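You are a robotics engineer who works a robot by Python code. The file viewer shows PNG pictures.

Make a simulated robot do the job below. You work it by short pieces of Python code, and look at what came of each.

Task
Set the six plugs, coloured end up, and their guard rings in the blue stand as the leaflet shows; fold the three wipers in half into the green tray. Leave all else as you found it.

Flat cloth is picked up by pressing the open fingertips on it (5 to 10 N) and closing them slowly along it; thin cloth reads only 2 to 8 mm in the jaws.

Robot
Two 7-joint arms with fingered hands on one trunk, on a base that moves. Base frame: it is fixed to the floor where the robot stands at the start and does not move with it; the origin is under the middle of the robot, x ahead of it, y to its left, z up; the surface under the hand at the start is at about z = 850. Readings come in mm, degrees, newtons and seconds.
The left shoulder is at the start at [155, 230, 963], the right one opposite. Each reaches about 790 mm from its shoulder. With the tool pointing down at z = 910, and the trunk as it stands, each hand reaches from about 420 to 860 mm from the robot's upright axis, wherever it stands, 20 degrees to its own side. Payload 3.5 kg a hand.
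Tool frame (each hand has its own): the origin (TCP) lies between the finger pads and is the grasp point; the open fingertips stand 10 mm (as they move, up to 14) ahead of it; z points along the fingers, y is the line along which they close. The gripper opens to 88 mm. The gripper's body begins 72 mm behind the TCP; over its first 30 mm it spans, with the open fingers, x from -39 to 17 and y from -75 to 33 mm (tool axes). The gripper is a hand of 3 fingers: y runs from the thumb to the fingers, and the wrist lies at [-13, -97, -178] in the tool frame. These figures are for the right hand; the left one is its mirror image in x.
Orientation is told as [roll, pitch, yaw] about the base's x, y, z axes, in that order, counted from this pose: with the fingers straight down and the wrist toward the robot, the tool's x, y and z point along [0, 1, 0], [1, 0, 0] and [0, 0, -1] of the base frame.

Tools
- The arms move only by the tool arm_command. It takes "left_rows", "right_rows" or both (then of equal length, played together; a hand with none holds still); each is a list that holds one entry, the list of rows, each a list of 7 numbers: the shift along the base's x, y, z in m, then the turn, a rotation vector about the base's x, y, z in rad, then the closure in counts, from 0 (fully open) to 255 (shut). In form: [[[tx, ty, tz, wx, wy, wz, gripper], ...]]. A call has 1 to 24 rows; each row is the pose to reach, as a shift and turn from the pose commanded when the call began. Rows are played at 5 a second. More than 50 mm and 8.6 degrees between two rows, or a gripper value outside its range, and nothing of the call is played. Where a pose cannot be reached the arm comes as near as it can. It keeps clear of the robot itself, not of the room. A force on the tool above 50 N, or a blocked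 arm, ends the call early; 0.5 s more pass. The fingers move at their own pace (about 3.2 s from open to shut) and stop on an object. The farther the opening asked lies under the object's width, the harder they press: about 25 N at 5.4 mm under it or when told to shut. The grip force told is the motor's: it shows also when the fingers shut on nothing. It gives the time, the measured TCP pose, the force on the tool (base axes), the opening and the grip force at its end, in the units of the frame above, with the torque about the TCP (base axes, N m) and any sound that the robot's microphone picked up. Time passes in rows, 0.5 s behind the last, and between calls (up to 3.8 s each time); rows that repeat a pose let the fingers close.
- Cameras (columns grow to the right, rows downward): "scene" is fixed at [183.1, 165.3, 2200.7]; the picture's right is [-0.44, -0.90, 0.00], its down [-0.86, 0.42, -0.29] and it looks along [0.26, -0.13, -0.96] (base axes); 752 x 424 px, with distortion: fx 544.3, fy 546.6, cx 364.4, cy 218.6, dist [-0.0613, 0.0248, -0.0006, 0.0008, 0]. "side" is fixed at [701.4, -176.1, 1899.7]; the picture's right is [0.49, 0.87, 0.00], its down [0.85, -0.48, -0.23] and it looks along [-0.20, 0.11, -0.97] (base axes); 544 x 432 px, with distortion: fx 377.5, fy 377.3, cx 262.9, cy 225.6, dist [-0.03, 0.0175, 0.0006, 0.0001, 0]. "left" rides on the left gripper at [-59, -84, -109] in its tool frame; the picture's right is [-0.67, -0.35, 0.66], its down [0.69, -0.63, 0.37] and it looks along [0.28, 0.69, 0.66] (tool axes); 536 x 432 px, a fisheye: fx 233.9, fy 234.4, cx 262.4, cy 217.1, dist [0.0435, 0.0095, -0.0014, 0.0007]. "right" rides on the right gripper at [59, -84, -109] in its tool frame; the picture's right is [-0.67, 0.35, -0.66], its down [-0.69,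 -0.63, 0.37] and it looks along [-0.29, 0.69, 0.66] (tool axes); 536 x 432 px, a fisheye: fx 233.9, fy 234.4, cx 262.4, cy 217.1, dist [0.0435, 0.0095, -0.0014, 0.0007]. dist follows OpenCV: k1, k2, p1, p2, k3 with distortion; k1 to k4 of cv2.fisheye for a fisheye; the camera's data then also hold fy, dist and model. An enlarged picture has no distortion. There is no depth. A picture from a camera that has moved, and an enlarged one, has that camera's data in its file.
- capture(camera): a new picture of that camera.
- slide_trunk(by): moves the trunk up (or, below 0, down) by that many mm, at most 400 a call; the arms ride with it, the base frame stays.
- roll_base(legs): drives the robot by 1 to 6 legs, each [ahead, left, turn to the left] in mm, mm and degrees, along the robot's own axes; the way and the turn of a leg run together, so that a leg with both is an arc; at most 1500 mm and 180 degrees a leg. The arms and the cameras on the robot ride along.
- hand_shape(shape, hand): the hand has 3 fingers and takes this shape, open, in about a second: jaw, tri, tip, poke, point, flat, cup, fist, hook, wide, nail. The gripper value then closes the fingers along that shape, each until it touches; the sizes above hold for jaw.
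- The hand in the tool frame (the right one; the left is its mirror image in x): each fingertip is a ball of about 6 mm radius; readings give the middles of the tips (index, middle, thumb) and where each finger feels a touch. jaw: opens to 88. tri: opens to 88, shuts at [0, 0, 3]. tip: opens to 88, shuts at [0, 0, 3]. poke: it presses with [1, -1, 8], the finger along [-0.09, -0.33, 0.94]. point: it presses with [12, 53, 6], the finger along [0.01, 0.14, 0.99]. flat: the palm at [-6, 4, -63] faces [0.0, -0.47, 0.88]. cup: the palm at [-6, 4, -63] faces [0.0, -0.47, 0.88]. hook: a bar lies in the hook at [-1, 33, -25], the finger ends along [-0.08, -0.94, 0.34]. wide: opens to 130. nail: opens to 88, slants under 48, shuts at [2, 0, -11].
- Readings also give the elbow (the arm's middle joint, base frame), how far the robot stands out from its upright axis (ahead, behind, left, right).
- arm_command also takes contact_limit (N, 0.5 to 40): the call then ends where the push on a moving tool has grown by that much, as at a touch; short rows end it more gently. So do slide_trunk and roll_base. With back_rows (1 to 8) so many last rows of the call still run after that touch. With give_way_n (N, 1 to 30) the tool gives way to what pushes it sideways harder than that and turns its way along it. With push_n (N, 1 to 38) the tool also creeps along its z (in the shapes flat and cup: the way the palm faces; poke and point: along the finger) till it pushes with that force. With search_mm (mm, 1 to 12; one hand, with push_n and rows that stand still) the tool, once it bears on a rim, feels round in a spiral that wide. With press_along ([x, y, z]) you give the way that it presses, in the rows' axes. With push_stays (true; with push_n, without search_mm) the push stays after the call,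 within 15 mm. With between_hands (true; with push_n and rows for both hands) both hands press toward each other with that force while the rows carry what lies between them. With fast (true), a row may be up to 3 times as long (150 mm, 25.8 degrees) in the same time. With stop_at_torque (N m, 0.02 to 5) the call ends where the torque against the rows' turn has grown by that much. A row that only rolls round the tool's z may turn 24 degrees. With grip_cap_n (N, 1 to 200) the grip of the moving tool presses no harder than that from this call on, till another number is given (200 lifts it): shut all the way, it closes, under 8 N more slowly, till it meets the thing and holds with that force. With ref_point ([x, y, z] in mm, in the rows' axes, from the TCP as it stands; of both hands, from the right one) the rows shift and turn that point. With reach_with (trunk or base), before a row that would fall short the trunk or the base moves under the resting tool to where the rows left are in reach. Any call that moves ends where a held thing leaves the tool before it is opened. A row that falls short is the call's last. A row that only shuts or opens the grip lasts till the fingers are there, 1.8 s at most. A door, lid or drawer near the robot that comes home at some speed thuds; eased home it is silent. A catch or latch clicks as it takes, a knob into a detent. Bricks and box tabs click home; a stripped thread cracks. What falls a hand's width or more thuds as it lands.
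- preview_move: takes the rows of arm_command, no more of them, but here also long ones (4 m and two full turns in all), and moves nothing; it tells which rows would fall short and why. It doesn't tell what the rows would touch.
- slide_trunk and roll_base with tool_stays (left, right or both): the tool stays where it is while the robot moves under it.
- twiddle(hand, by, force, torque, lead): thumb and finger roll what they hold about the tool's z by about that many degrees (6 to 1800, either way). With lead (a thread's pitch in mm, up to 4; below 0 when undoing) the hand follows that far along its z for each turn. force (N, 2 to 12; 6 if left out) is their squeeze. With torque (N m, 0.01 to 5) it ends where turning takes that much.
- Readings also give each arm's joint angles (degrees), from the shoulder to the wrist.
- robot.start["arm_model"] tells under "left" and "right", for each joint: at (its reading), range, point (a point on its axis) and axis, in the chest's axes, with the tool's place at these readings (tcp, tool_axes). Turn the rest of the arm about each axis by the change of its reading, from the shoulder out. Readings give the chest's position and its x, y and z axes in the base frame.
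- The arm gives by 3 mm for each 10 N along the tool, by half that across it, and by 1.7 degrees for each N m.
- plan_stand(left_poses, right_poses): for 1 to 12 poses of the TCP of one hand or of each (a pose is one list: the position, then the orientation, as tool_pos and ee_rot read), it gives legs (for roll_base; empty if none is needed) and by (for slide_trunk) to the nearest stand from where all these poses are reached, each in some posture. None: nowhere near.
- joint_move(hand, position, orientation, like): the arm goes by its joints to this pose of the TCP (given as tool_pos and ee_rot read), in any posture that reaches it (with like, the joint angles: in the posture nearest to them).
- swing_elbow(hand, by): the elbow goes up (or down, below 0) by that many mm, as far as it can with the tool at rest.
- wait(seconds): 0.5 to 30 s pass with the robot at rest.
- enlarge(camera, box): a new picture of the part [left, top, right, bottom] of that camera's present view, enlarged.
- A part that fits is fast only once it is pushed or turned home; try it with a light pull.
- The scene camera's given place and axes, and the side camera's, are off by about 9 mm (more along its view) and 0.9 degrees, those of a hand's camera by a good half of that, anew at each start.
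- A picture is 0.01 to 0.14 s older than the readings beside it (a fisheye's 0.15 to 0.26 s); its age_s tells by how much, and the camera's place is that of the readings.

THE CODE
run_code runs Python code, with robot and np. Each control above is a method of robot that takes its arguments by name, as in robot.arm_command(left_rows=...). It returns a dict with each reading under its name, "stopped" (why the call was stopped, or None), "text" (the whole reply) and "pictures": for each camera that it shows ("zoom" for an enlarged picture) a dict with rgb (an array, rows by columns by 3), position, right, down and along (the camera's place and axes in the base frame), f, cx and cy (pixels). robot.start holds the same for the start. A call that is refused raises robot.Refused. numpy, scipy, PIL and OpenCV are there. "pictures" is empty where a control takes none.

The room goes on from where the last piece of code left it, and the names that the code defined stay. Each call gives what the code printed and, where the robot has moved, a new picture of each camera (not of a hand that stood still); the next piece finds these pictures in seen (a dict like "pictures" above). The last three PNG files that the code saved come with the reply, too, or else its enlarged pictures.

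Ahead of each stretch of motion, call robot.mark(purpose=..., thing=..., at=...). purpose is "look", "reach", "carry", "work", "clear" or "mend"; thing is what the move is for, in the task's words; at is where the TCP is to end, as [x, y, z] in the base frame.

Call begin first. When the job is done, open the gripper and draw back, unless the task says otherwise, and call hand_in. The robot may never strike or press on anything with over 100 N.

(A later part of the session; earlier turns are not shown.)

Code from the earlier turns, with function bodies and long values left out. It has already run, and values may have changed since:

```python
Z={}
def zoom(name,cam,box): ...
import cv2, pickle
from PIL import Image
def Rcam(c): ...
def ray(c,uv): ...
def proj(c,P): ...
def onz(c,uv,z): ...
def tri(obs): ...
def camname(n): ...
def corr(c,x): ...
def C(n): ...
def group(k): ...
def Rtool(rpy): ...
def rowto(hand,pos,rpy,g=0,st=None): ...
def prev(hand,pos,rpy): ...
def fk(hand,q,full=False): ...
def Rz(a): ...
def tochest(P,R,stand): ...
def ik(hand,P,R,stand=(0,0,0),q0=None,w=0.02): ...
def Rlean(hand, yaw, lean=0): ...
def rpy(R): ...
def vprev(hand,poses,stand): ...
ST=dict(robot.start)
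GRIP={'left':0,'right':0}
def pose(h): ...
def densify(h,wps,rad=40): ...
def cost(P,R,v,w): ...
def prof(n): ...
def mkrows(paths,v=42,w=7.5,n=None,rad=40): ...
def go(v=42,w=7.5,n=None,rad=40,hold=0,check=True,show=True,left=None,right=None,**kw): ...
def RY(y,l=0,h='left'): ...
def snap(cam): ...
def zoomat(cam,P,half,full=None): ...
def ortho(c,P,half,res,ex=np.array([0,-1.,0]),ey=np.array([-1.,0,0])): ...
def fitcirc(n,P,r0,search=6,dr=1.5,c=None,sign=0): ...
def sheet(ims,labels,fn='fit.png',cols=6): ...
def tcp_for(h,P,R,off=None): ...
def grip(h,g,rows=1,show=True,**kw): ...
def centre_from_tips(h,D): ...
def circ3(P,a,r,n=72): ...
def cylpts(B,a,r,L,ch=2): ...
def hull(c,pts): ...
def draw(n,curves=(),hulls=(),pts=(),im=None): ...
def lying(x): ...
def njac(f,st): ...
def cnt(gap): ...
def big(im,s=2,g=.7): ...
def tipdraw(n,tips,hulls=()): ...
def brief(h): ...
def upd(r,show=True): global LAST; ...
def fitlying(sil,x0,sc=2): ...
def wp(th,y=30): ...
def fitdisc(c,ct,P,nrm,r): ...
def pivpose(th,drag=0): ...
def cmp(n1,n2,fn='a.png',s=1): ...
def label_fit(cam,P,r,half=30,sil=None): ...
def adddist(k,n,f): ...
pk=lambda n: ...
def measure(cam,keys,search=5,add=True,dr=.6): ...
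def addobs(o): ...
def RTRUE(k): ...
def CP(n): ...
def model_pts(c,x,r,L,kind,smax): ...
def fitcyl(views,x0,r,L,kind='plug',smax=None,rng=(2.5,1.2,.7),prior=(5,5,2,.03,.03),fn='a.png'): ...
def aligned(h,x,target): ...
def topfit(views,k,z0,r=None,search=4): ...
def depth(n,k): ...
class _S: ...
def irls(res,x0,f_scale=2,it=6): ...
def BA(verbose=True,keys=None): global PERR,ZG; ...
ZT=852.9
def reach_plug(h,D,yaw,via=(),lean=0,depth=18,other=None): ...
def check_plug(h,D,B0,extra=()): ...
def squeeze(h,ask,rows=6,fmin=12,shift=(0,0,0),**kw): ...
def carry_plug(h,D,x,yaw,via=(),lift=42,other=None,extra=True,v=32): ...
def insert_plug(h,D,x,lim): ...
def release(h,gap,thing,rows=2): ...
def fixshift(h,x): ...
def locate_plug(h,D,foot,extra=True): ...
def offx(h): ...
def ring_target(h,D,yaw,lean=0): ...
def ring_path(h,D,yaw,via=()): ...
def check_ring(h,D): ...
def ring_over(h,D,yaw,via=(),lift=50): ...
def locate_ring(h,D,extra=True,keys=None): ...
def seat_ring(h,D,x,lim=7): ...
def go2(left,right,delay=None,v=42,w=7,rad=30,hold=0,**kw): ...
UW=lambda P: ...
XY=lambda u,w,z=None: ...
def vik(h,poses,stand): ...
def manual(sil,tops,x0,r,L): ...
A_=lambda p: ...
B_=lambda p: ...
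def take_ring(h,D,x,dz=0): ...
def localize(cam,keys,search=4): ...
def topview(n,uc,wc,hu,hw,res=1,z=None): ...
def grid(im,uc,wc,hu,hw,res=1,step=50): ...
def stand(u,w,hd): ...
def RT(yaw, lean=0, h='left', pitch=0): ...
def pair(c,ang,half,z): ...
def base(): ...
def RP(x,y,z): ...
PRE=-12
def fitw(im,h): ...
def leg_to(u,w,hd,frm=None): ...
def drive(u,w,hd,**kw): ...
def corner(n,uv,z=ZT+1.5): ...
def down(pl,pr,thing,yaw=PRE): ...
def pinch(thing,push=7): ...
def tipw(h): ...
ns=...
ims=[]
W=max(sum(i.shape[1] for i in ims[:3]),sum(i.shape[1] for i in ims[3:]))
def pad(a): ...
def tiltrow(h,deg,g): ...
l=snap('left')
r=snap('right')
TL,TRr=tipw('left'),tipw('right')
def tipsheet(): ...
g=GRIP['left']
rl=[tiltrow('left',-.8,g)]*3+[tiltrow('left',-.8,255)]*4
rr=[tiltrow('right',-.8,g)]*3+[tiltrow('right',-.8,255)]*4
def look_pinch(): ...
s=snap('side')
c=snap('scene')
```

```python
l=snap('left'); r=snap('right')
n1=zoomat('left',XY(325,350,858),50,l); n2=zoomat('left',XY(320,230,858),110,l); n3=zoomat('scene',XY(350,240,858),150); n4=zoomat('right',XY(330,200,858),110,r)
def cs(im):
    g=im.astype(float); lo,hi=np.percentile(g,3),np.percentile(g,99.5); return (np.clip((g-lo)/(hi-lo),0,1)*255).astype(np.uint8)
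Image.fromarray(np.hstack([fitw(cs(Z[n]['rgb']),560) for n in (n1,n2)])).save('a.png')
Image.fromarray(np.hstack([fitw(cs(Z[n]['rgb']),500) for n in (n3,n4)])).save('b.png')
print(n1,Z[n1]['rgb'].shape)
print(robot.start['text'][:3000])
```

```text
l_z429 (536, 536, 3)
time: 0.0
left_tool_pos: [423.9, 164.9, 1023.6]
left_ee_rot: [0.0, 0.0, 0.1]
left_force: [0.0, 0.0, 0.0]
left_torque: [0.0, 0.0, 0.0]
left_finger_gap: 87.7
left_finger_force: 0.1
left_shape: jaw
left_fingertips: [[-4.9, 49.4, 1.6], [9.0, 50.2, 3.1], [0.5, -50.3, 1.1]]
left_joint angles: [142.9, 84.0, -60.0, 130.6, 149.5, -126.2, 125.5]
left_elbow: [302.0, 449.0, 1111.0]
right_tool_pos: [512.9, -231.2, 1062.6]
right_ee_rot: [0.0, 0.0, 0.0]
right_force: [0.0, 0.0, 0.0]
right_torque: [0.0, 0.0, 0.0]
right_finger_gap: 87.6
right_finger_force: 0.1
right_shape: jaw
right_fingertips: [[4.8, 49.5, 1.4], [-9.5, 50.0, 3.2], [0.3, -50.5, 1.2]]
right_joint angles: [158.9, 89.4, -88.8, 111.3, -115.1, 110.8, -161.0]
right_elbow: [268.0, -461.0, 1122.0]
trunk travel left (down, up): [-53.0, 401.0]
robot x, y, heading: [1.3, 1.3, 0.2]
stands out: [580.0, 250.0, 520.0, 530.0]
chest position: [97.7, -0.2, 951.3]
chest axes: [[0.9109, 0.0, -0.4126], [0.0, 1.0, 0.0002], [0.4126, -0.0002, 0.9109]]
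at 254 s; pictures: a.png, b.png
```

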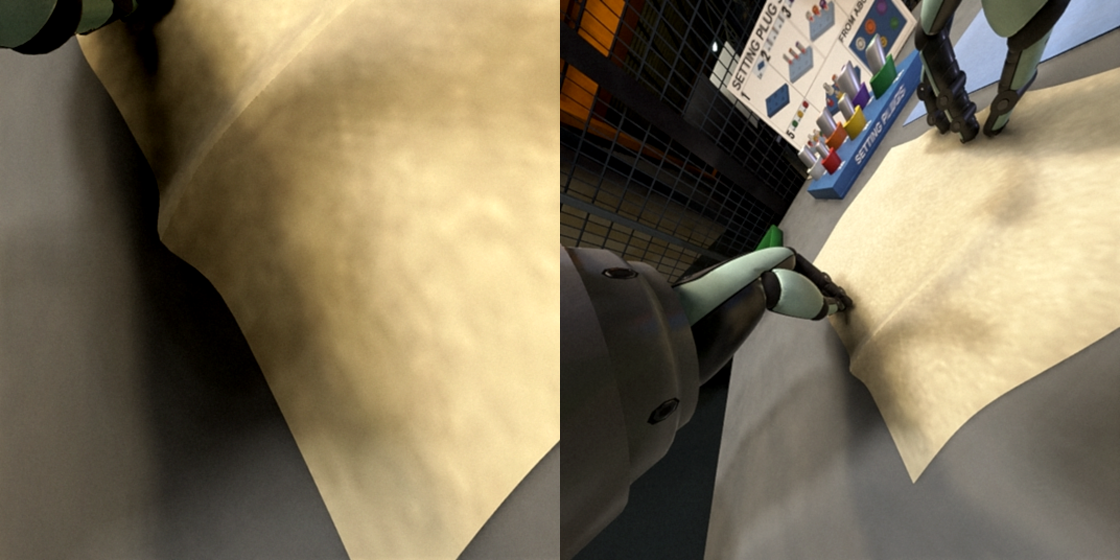

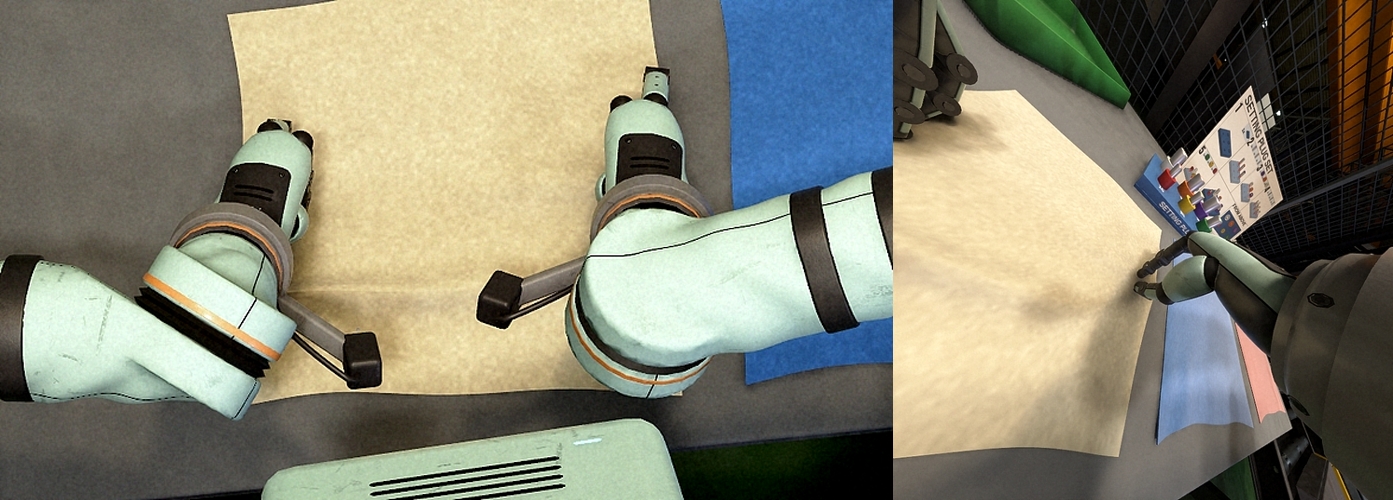

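```python
GAP=68; g=int(cnt(GAP))
robot.mark(purpose='mend',thing='yellow wiper',at=list(XY(372,327,861)))
Rl,Rr=RT(PRE,0,'left',.45),RT(PRE,0,'right',.45)
GRIP['left']=int(cnt(14)); GRIP['right']=int(cnt(50))
Pl,Pr=pose('left')[0],pose('right')[0]
go(left=[(Pl+[0,0,6],Rl,cnt(20)),(XY(372,325,866.5),Rl,g)],right=[(Pr+[0,0,6],Rr,g),(XY(371,133,866.5),Rr,g)],n=4,hold=6,rad=1)
rows=[[0,0,0,0,0,0,g]]*9
upd(robot.arm_command(left_rows=[rows],right_rows=[rows],push_n=9))
def rep():
    for h in ('left','right'):
        P,R=pose(h); T=np.array(ST[h+'_torque'])
        print(h,UW(P).round(1),P[2],'rot',ST[h+'_ee_rot'],'F',ST[h+'_force'],'load at y=%.0f'%(-1000*(T@R[:,0])/max(ST[h+'_force'][2],1)),'gap',ST[h+'_finger_gap'],'grip',ST[h+'_finger_force'],ST[h+'_fingertips'],LAST.get(h+'_touch'))
    print(ST['time'],LAST.get('stopped'))
rep()
def tops(uc=375,wc=233,fn='b.png'):
    s=snap('side'); c=snap('scene'); Image.fromarray(np.hstack([grid(topview(n,uc,wc,160,160,.7),uc,wc,160,160,.7) for n in (s,c)])).save(fn)
tops()
```

```text
left [372.8 325.1] 860.7 rot [0.1, -0.4, -33.2] F [0.4, 2.0, 8.2] load at y=26 gap 69.5 grip 0.0 [[-5.0, 40.3, 3.8], [8.4, 39.3, 3.0], [-0.9, -40.9, 2.9]] None
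right [371.  133.1] 860.0 rot [-0.2, -0.8, -33.1] F [-0.2, -1.6, 9.5] load at y=-1 gap 67.3 grip 0.0 [[4.6, 40.1, 3.8], [-9.7, 39.7, 2.5], [0.8, -41.2, 2.3]] None
258.9 None
at 259 s; pictures: scene, right, left, side, b.png
```

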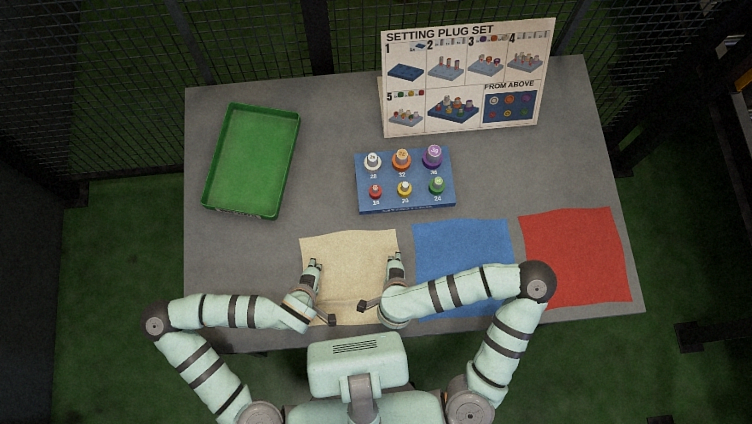

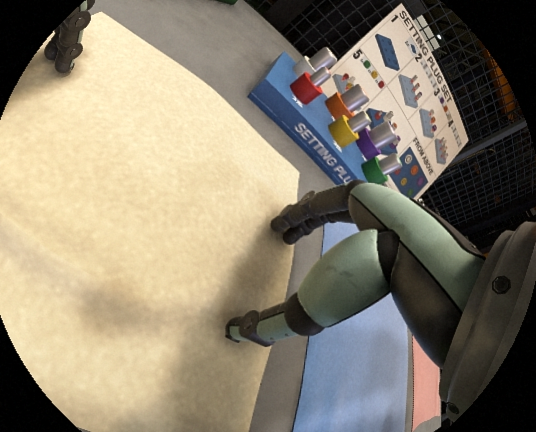

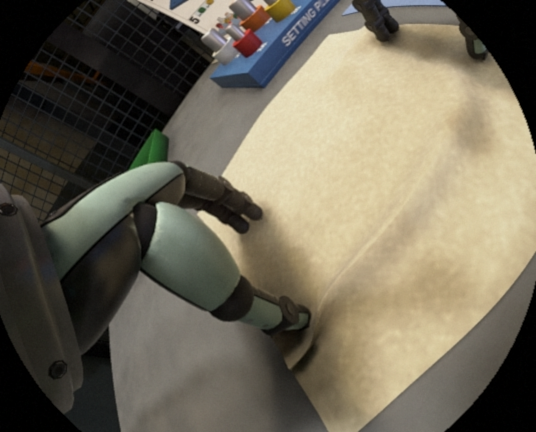

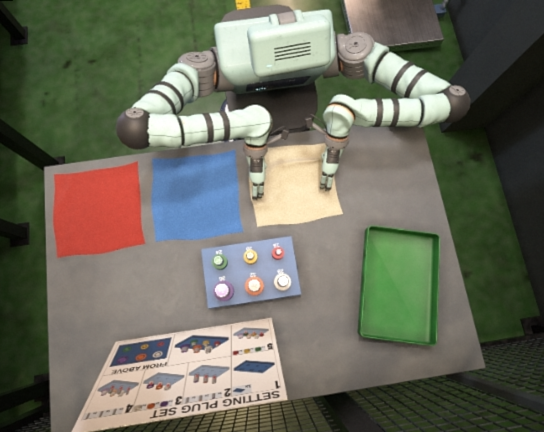

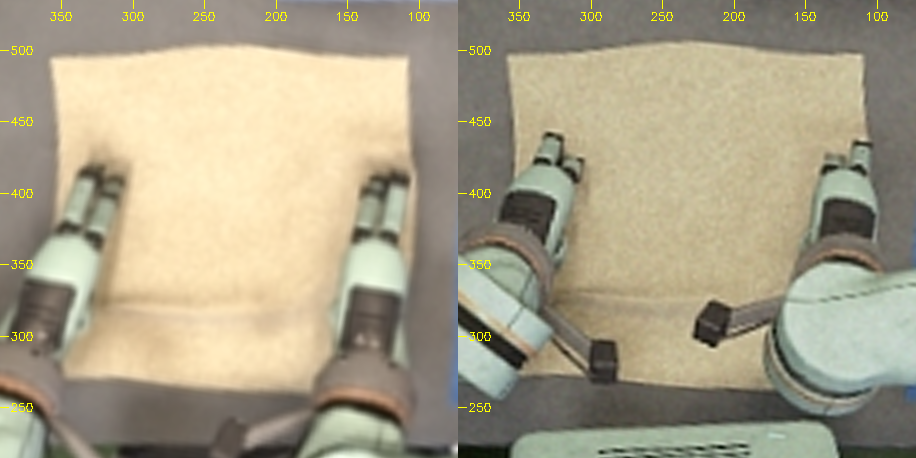

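```python
robot.mark(purpose='work',thing='yellow wiper',at=list(pose('left')[0]))
def closing(g0,g1,step=3.4,per=2,tl=0,tr=0,lead=2,tail=1,push=9,hands=('left','right')):
    rows={}
    for h,t,a in (('left',tl,g0[0]),('right',tr,g0[1])):
        if h not in hands: continue
        n=int(np.ceil((max(g0)-g1)/step)); gs=[GRIP[h]]*lead+[int(cnt(min(a,x))) for x in np.linspace(max(g0),g1,n+1)[1:] for _ in range(per)]; gs+= [gs[-1]]*tail
        rows[h+'_rows']=[[tiltrow(h,t,x) for x in gs]]
    upd(robot.arm_command(**rows,push_n=push))
    for h in hands: GRIP[h]=rows[h+'_rows'][0][-1][6]
    rep()
closing((68,68),47.6,tl=-.3)
look_pinch(); tops()
```

```text
left [373.4 325. ] 859.8 rot [0.2, -1.4, -33.1] F [2.5, -1.6, 9.3] load at y=61 gap 29.1 grip 0.8 [[-5.6, 18.9, 2.3], [10.4, 23.7, 2.8], [-1.4, -13.4, 0.8]] None
right [370.5 133.4] 860.5 rot [0.0, -0.5, -32.9] F [-0.7, 0.1, 9.9] load at y=-26 gap 41.0 grip 3.5 [[5.5, 23.8, 2.6], [-9.3, 28.9, 2.1], [0.0, -26.5, 2.1]] None
266.6 None
at 267 s; pictures: scene, right, left, side, a.png, b.png
```

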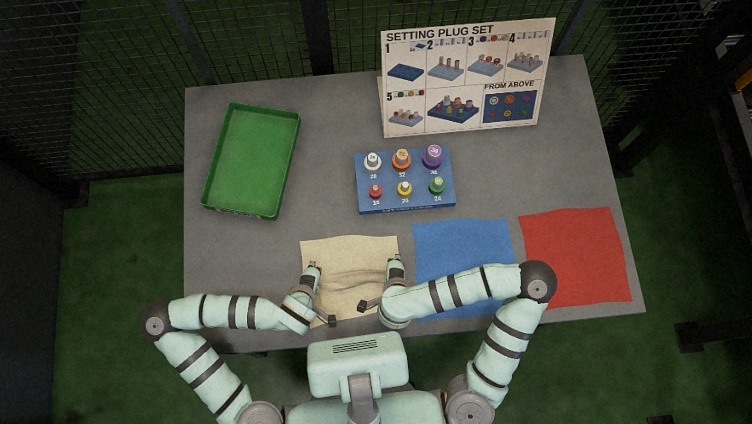

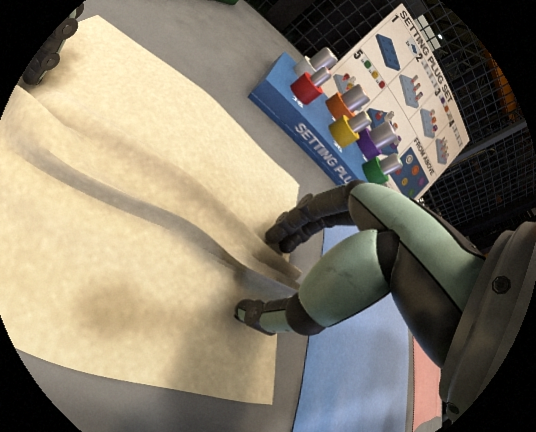

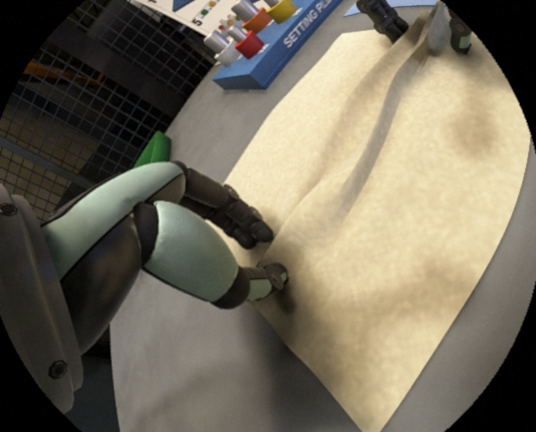

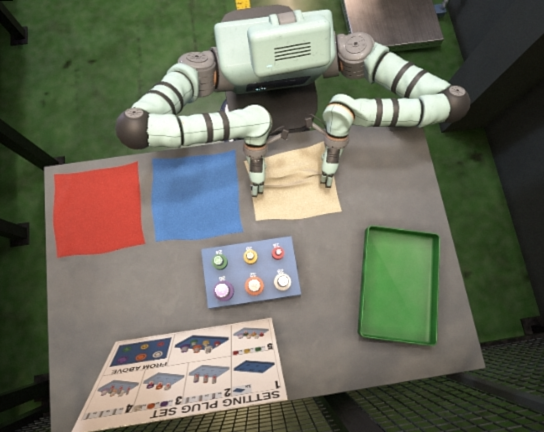

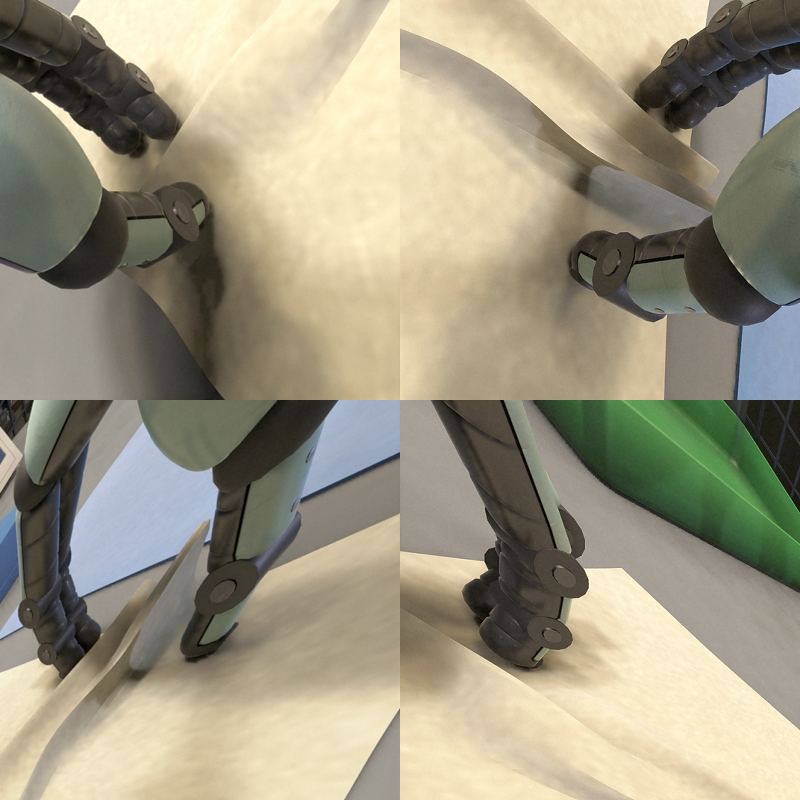

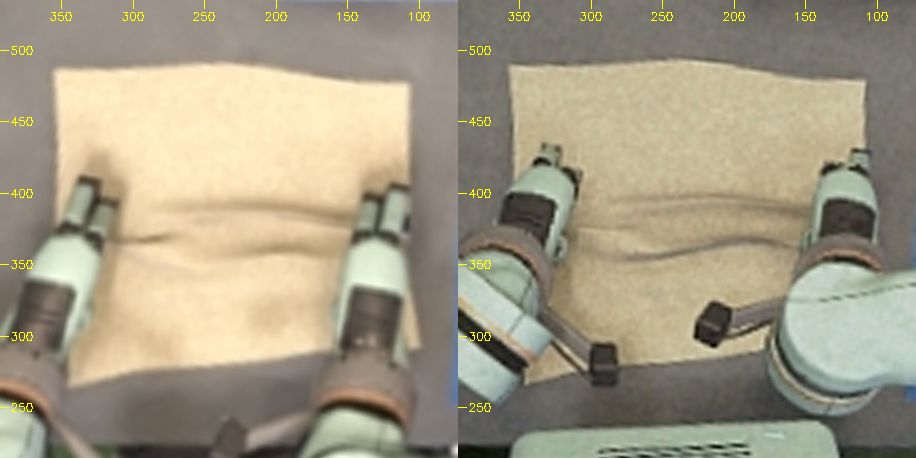

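```python
l=snap('left'); r=snap('right'); Pr=pose('right')[0]
n1=zoomat('left',XY(372,110,862),45,l); n2=zoomat('right',XY(372,125,862),55,r); n3=zoomat('left',XY(370,230,860),90,l); n4=zoomat('side',XY(375,233,860),140)
Image.fromarray(np.hstack([fitw(cs(Z[n]['rgb']),640) for n in (n1,n2)])).save('a.png')
Image.fromarray(np.hstack([fitw(cs(Z[n]['rgb']),560) for n in (n3,n4)])).save('b.png')
print(Z[n1]['rgb'].shape,Z[n2]['rgb'].shape)
print('NR',corner(r,(272,404)),'FR',corner(r,(299,184)),'FL',corner(r,(97,15)),'NL',corner(l,(375,436)))
```

```text
(536, 536, 3) (536, 536, 3)
NR [292.2 100.6] FR [478.4 108.9] FL [485.7 355.7] NL [265.9 343. ]
at 267 s; pictures: a.png, b.png
```

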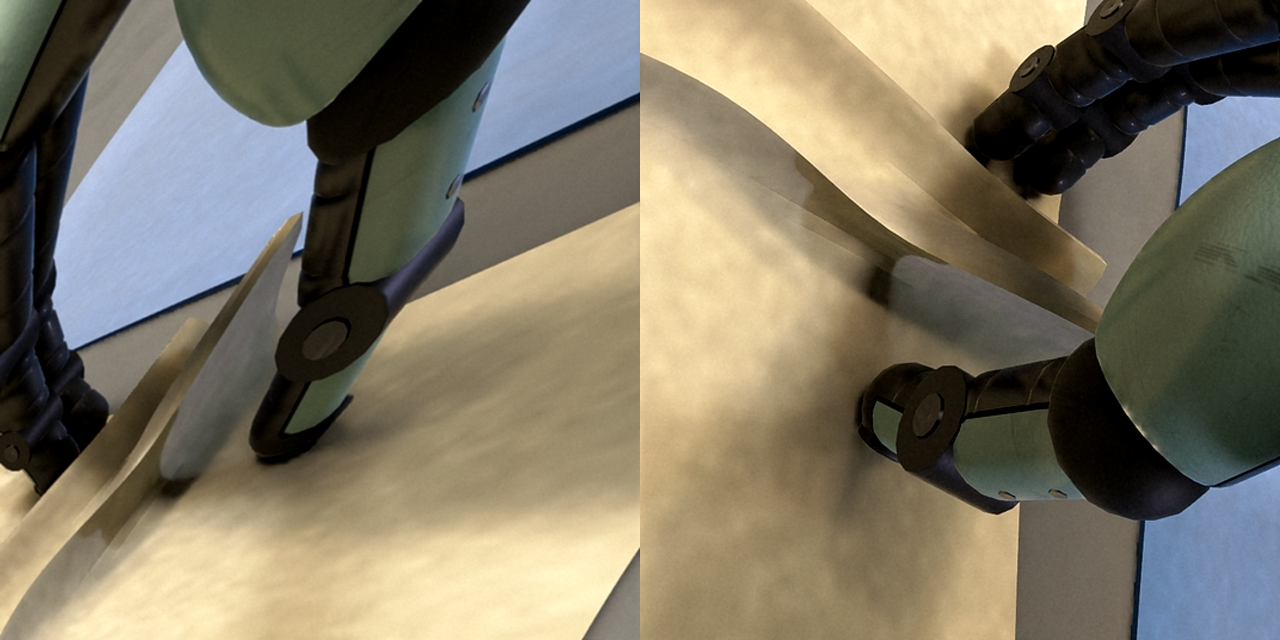

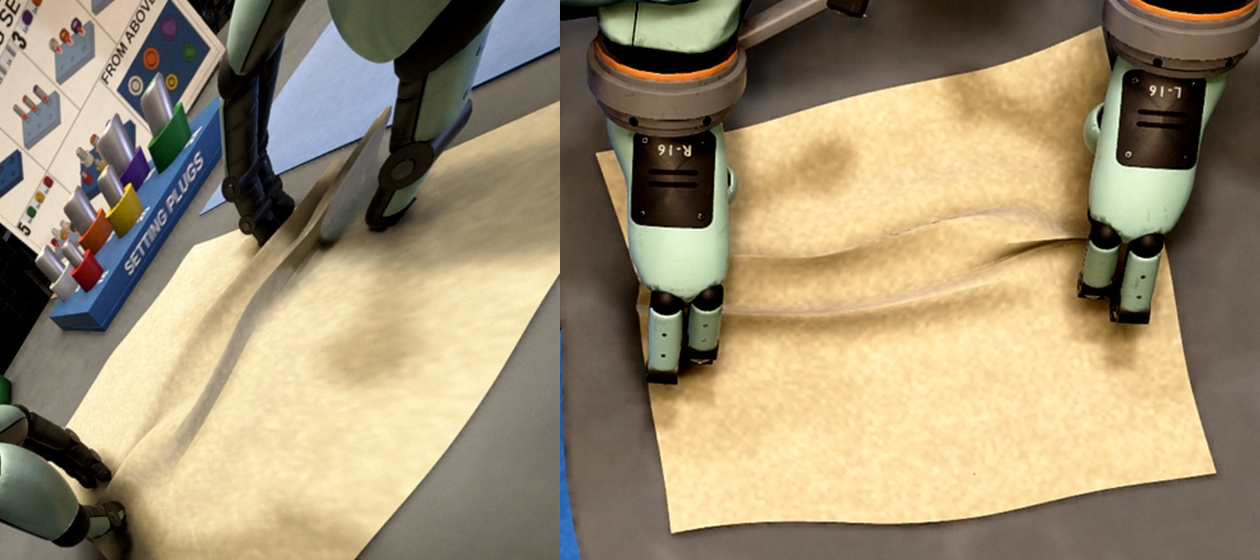

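```python
gs=[int(cnt(x)) for x in (29,25.5,22,18.5,15)]+[255,255]
upd(robot.arm_command(left_rows=[[[0,0,0,0,0,0,x] for x in gs]],push_n=9)); GRIP['left']=255
rep(); look_pinch(); tops()
```

```text
left [373.1 325.4] 856.4 rot [0.1, -0.9, -33.1] F [0.0, 1.3, 2.8] load at y=147 gap 9.7 grip 25.0 [[-7.8, -1.0, -2.2], [7.9, 8.3, -1.1], [-1.0, 11.6, -7.6]] None
right [371.6 133.6] 860.6 rot [0.0, -0.5, -33.0] F [0.8, -2.8, 10.2] load at y=-26 gap 40.6 grip 0.8 [[5.1, 26.0, 3.7], [-9.9, 27.4, 2.7], [0.3, -27.0, 2.9]] None
268.7 None
at 269 s; pictures: scene, left, side, a.png, b.png
```

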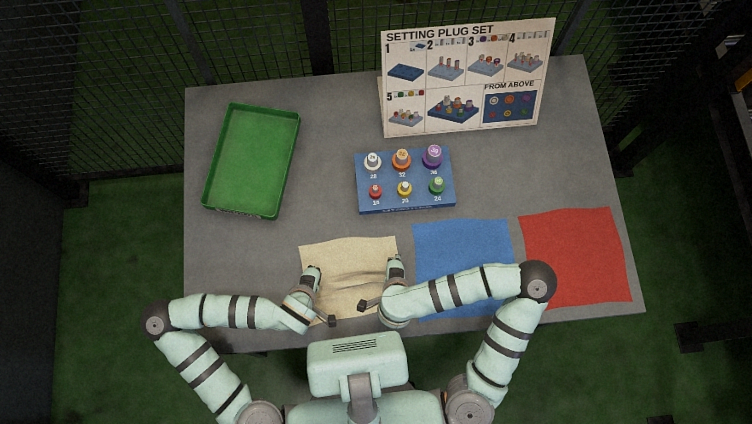

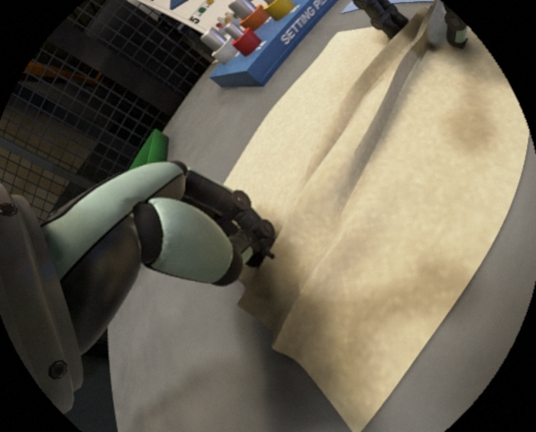

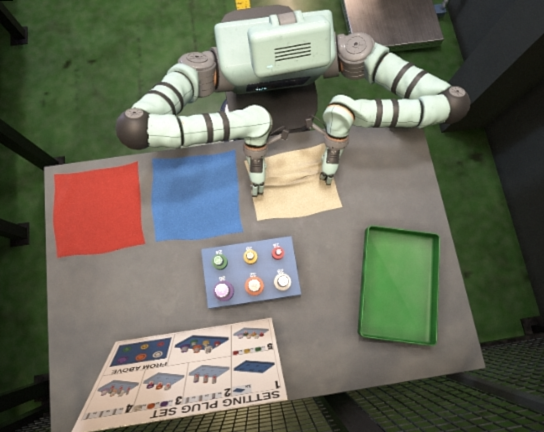

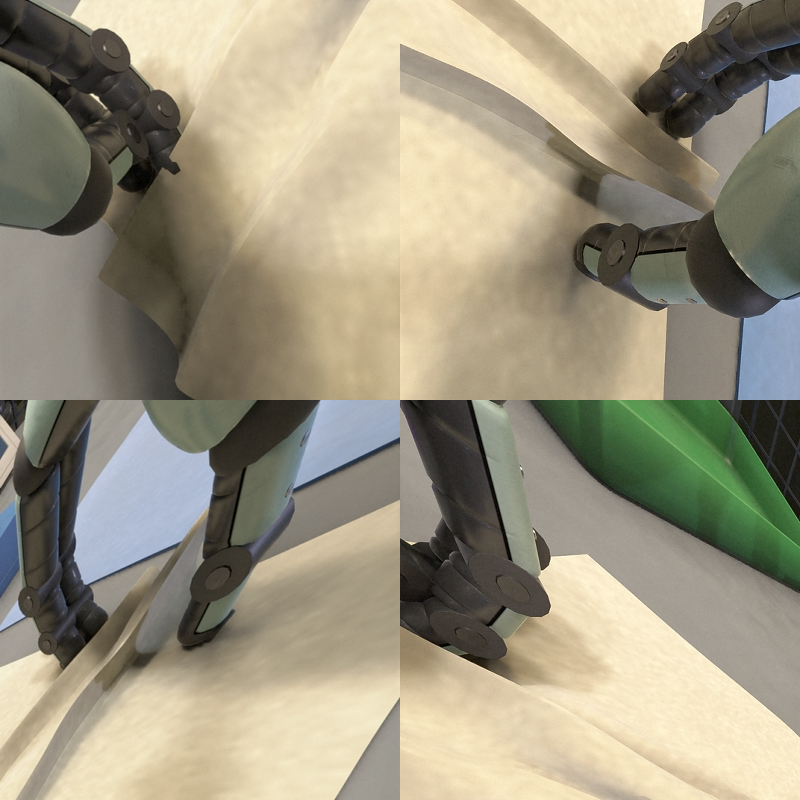

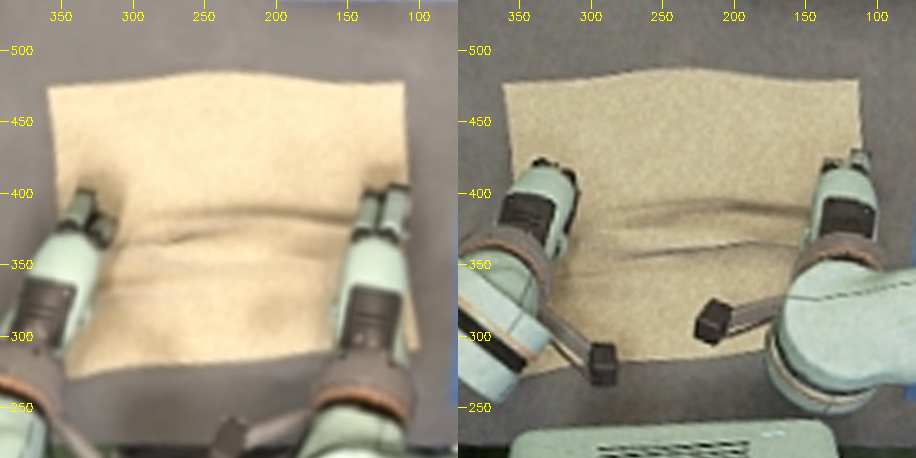

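```python
robot.mark(purpose='mend',thing='yellow wiper',at=list(XY(378,325,880)))
Pl,Rl=pose('left'); GRIP['left']=int(cnt(14))
go(left=[(Pl+[0,0,12],Rl,cnt(24)),(XY(378,325,882),RT(PRE,0,'left',-4),cnt(50))],n=6,hold=3,rad=3,grip_cap_n=8)
rep(); look_pinch(); tops()
```

```text
left [377.  324.5] 881.7 rot [0.0, 4.1, -32.9] F [-0.6, 2.4, -0.3] load at y=446 gap 49.6 grip 0.0 [[-3.9, 31.4, 2.9], [9.3, 31.3, 3.2], [0.2, -32.7, 1.8]] None
right [371.5 133.5] 860.7 rot [0.0, -0.6, -33.0] F [1.8, -2.3, 9.0] load at y=-20 gap 40.6 grip 0.5 [[5.1, 26.0, 3.7], [-9.9, 27.4, 2.7], [0.3, -27.0, 2.9]] None
271.1 None
at 271 s; pictures: scene, left, side, a.png, b.png
```

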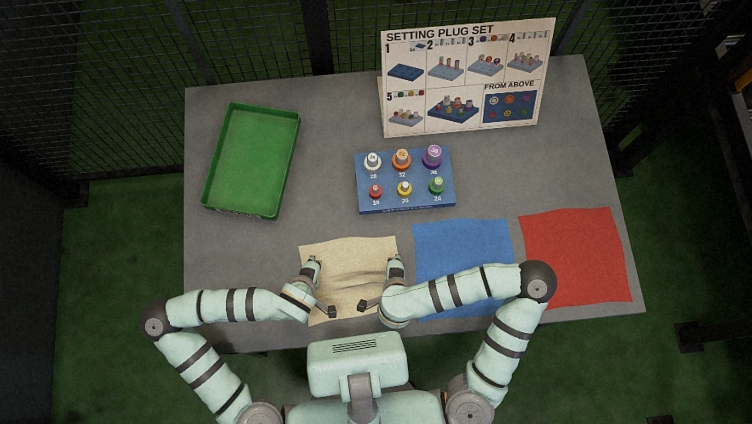

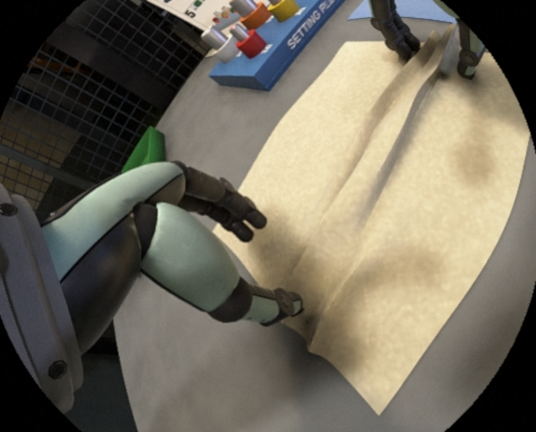

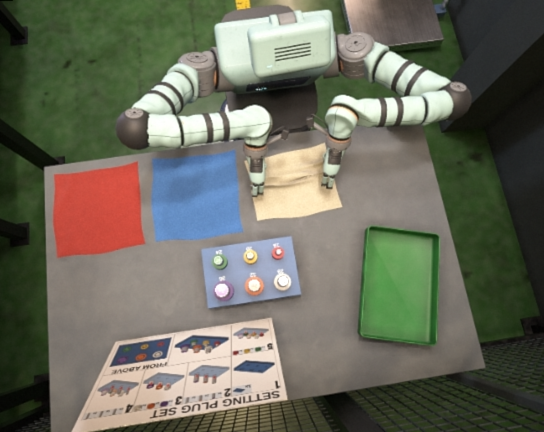

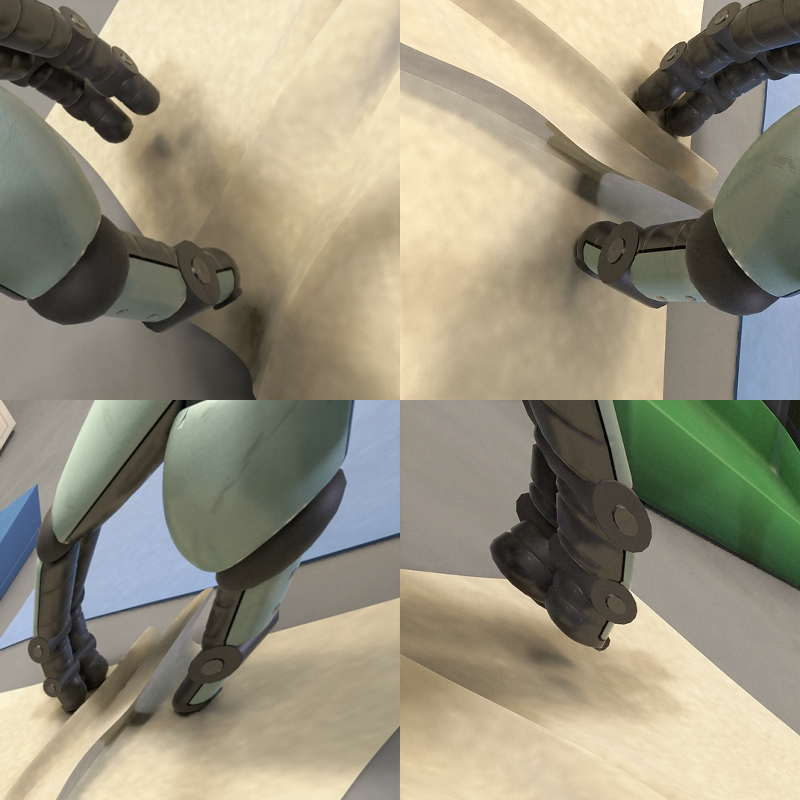

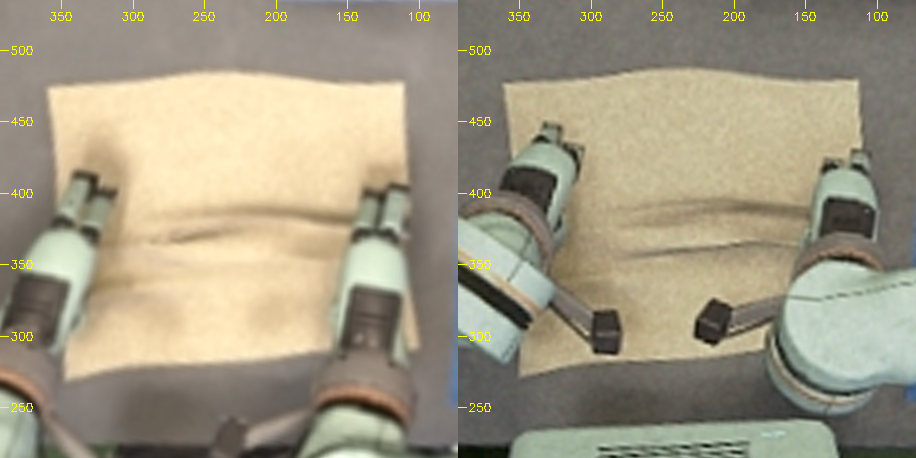

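```python
go(left=[(XY(378,325,863.5),RT(PRE,0,'left',-4),cnt(50))],n=3)
def stroke(h,du,dw,tilt,g0,g1,n=10,lead=3):
    d=XY(du,dw,0)/1000; t=tiltrow(h,tilt,0)[3:6]; rows=[[0,0,0,*t,int(g0)]]*lead
    for i in range(1,n+1):
        f=i/n; rows.append([*map(float,d*f),*t,int(round(g0+(g1-g0)*f))])
    return rows
rl=stroke('left',31,0,0,GRIP['left'],0); rr=stroke('right',42,0,3.5,int(cnt(44)),0)
upd(robot.arm_command(left_rows=[rl],right_rows=[rr],push_n=6)); GRIP['left']=GRIP['right']=0
rep(); tops(400)
```

```text
left [409.7 324.7] 861.9 rot [0.0, 3.5, -33.0] F [0.4, 1.3, 6.3] load at y=54 gap 82.3 grip 0.0 [[-5.3, 48.7, 2.2], [9.2, 57.9, 1.3], [0.2, -50.8, 1.0]] None
right [412.7 132.9] 861.8 rot [-0.1, 2.4, -33.0] F [-4.4, 2.4, 5.5] load at y=115 gap 79.7 grip 0.0 [[4.5, 48.7, 2.4], [-8.5, 54.6, 1.8], [0.0, -49.9, 1.0]] None
275.2 None
at 275 s; pictures: scene, right, left, side, b.png
```

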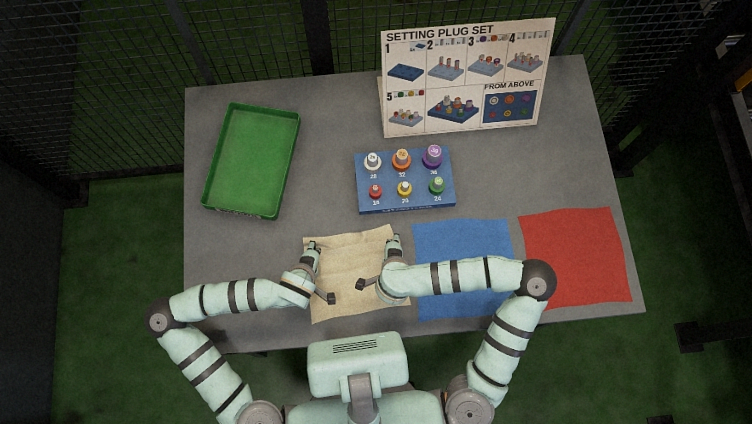

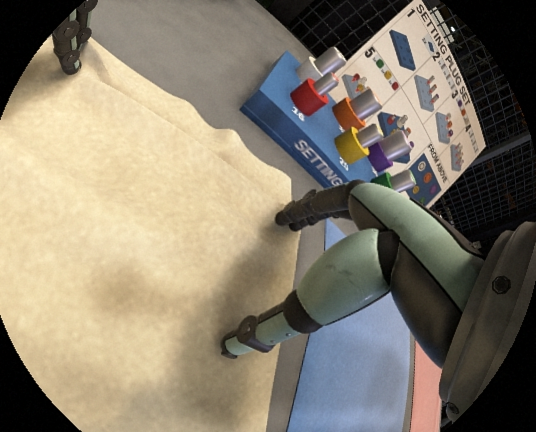

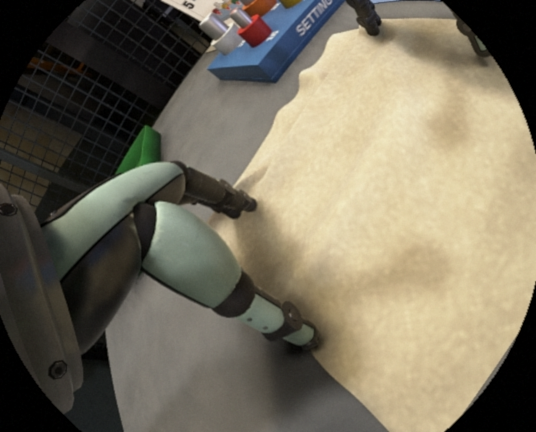

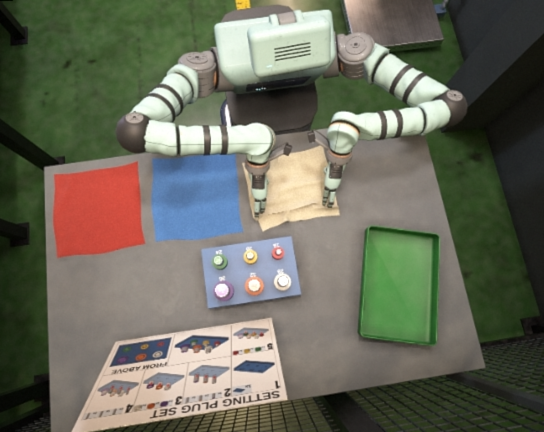

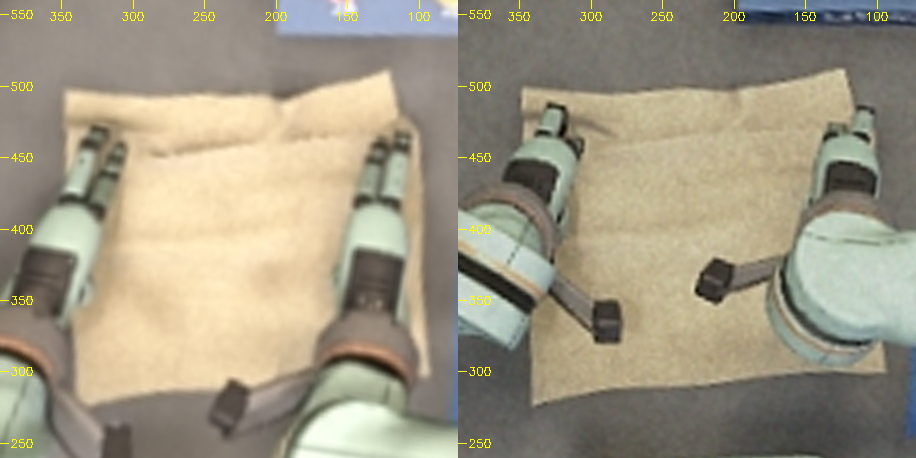

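```python
GAP=36; g=int(cnt(GAP)); YAW=-4; PIT=2.5
pl,pr=np.array([387.,318]),np.array([407.,127])
robot.mark(purpose='reach',thing='yellow wiper',at=list(XY(*pl,861)))
Rl,Rr=RT(YAW,0,'left',PIT),RT(YAW,0,'right',PIT); Pl,Pr=pose('left')[0],pose('right')[0]
go(left=[(Pl+[0,0,11],None,g),(XY(*pl,872),Rl,g),(XY(*pl,866),Rl,g)],right=[(Pr+[0,0,11],None,g),(XY(*pr,872),Rr,g),(XY(*pr,866),Rr,g)],n=10,hold=1,rad=4,grip_cap_n=8)
rep()
robot.mark(purpose='work',thing='yellow wiper',at=list(XY(*(pl+[36,3]),861)))
rl=stroke('left',35.8,3.1,0,g,g,n=9,lead=7); rr=stroke('right',35.8,3.1,0,g,g,n=9,lead=7)
upd(robot.arm_command(left_rows=[rl],right_rows=[rr],push_n=7))
rep(); look_pinch(); tops(400)
```

```text
left [386.8 318.6] 863.8 rot [0.1, -1.8, -24.9] F [-1.1, 1.3, 0.9] load at y=245 gap 36.6 grip 0.1 [[-4.5, 23.9, 3.1], [8.4, 25.7, 2.9], [-0.2, -25.6, 2.8]] None
right [407.7 126.7] 863.4 rot [0.0, -1.6, -24.8] F [-1.0, -0.8, 0.5] load at y=-55 gap 37.4 grip 0.1 [[4.9, 25.5, 2.9], [-9.2, 24.3, 3.2], [0.0, -24.7, 3.0]] None
278.4 None
left [420.3 320.7] 861.5 rot [0.0, -1.4, -24.8] F [-3.3, 1.5, 4.7] load at y=-9 gap 42.8 grip 0.0 [[-5.1, 24.0, 4.6], [9.4, 24.6, 3.0], [-0.9, -33.1, 3.1]] None
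right [441.4 129.8] 860.7 rot [0.1, -1.4, -24.8] F [-4.9, 1.7, 8.0] load at y=-12 gap 38.8 grip 0.1 [[5.8, 22.8, 2.6], [-9.2, 24.3, 3.2], [-0.9, -29.3, 1.8]] None
282.1 None
at 284 s; pictures: scene, right, left, side, a.png, b.png
```

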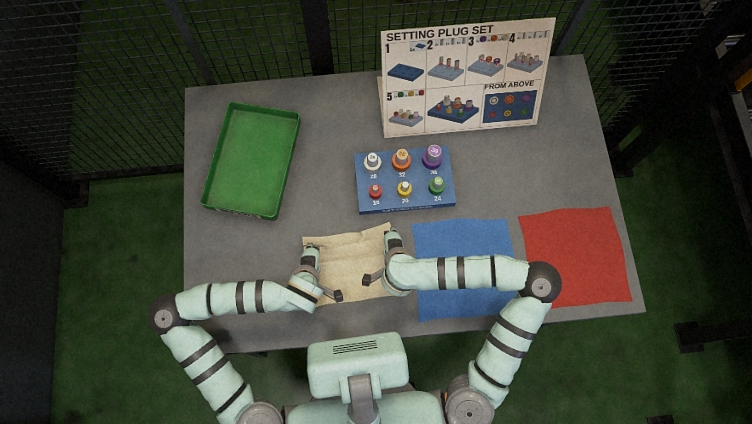

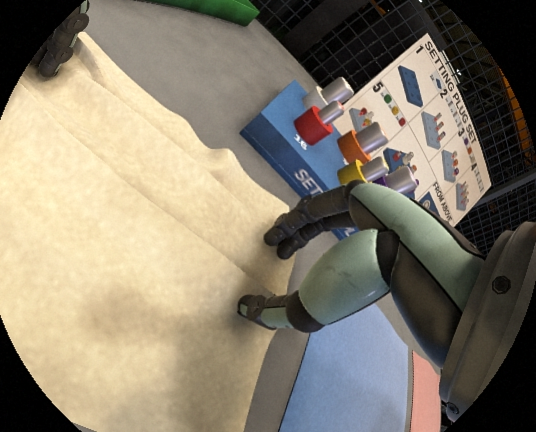

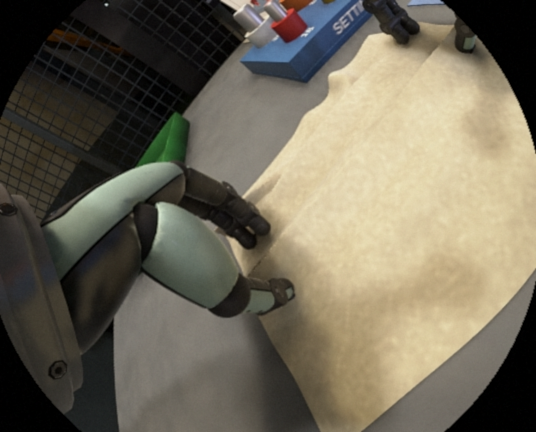

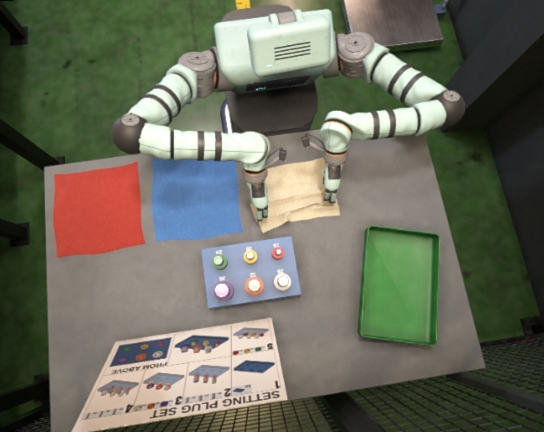

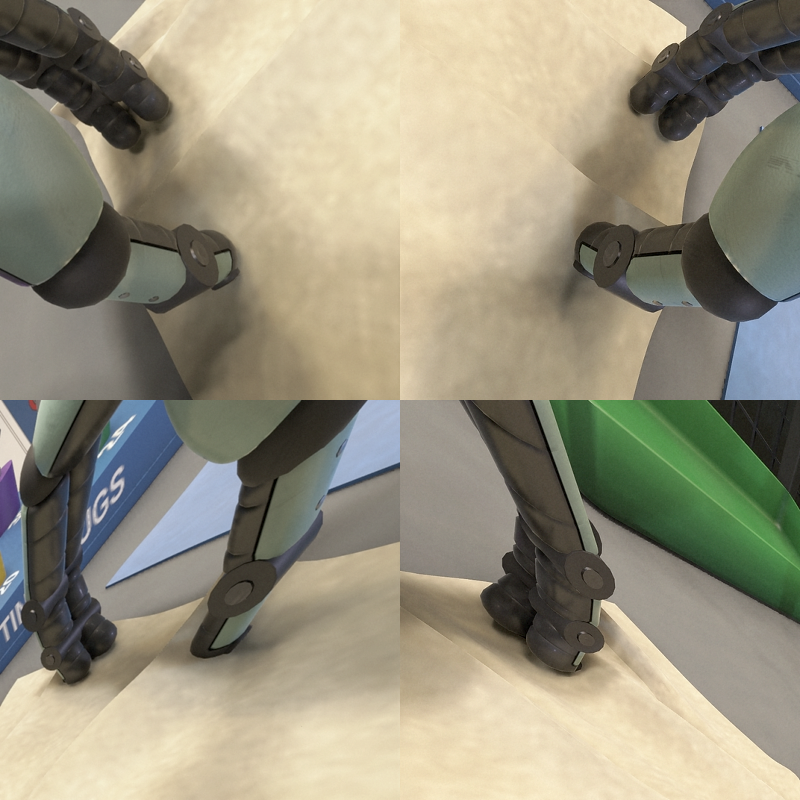

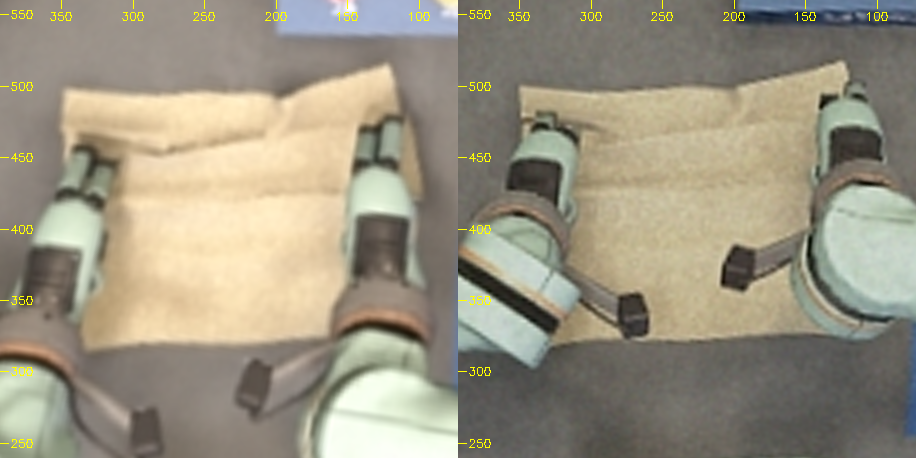

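```python
l=snap('left'); r=snap('right')
ns=[zoomat('left',XY(432,112,858),34,l),zoomat('right',XY(432,118,858),38,r),zoomat('left',XY(418,325,858),38,l),zoomat('right',XY(420,320,858),50,r)]
ims=[fitw(cs(big(Z[n]['rgb'],1,1.3)),480) for n in ns]
Image.fromarray(np.hstack(ims[:2])).save('a.png'); Image.fromarray(np.hstack(ims[2:])).save('b.png')
n3=zoomat('scene',XY(420,225,858),135); n4=zoomat('side',XY(420,225,858),135)
Image.fromarray(np.hstack([fitw(cs(big(Z[n]['rgb'],1,1.5)),520) for n in (n3,n4)])).save('c.png')
```

```text
at 284 s; pictures: a.png, b.png, c.png
```

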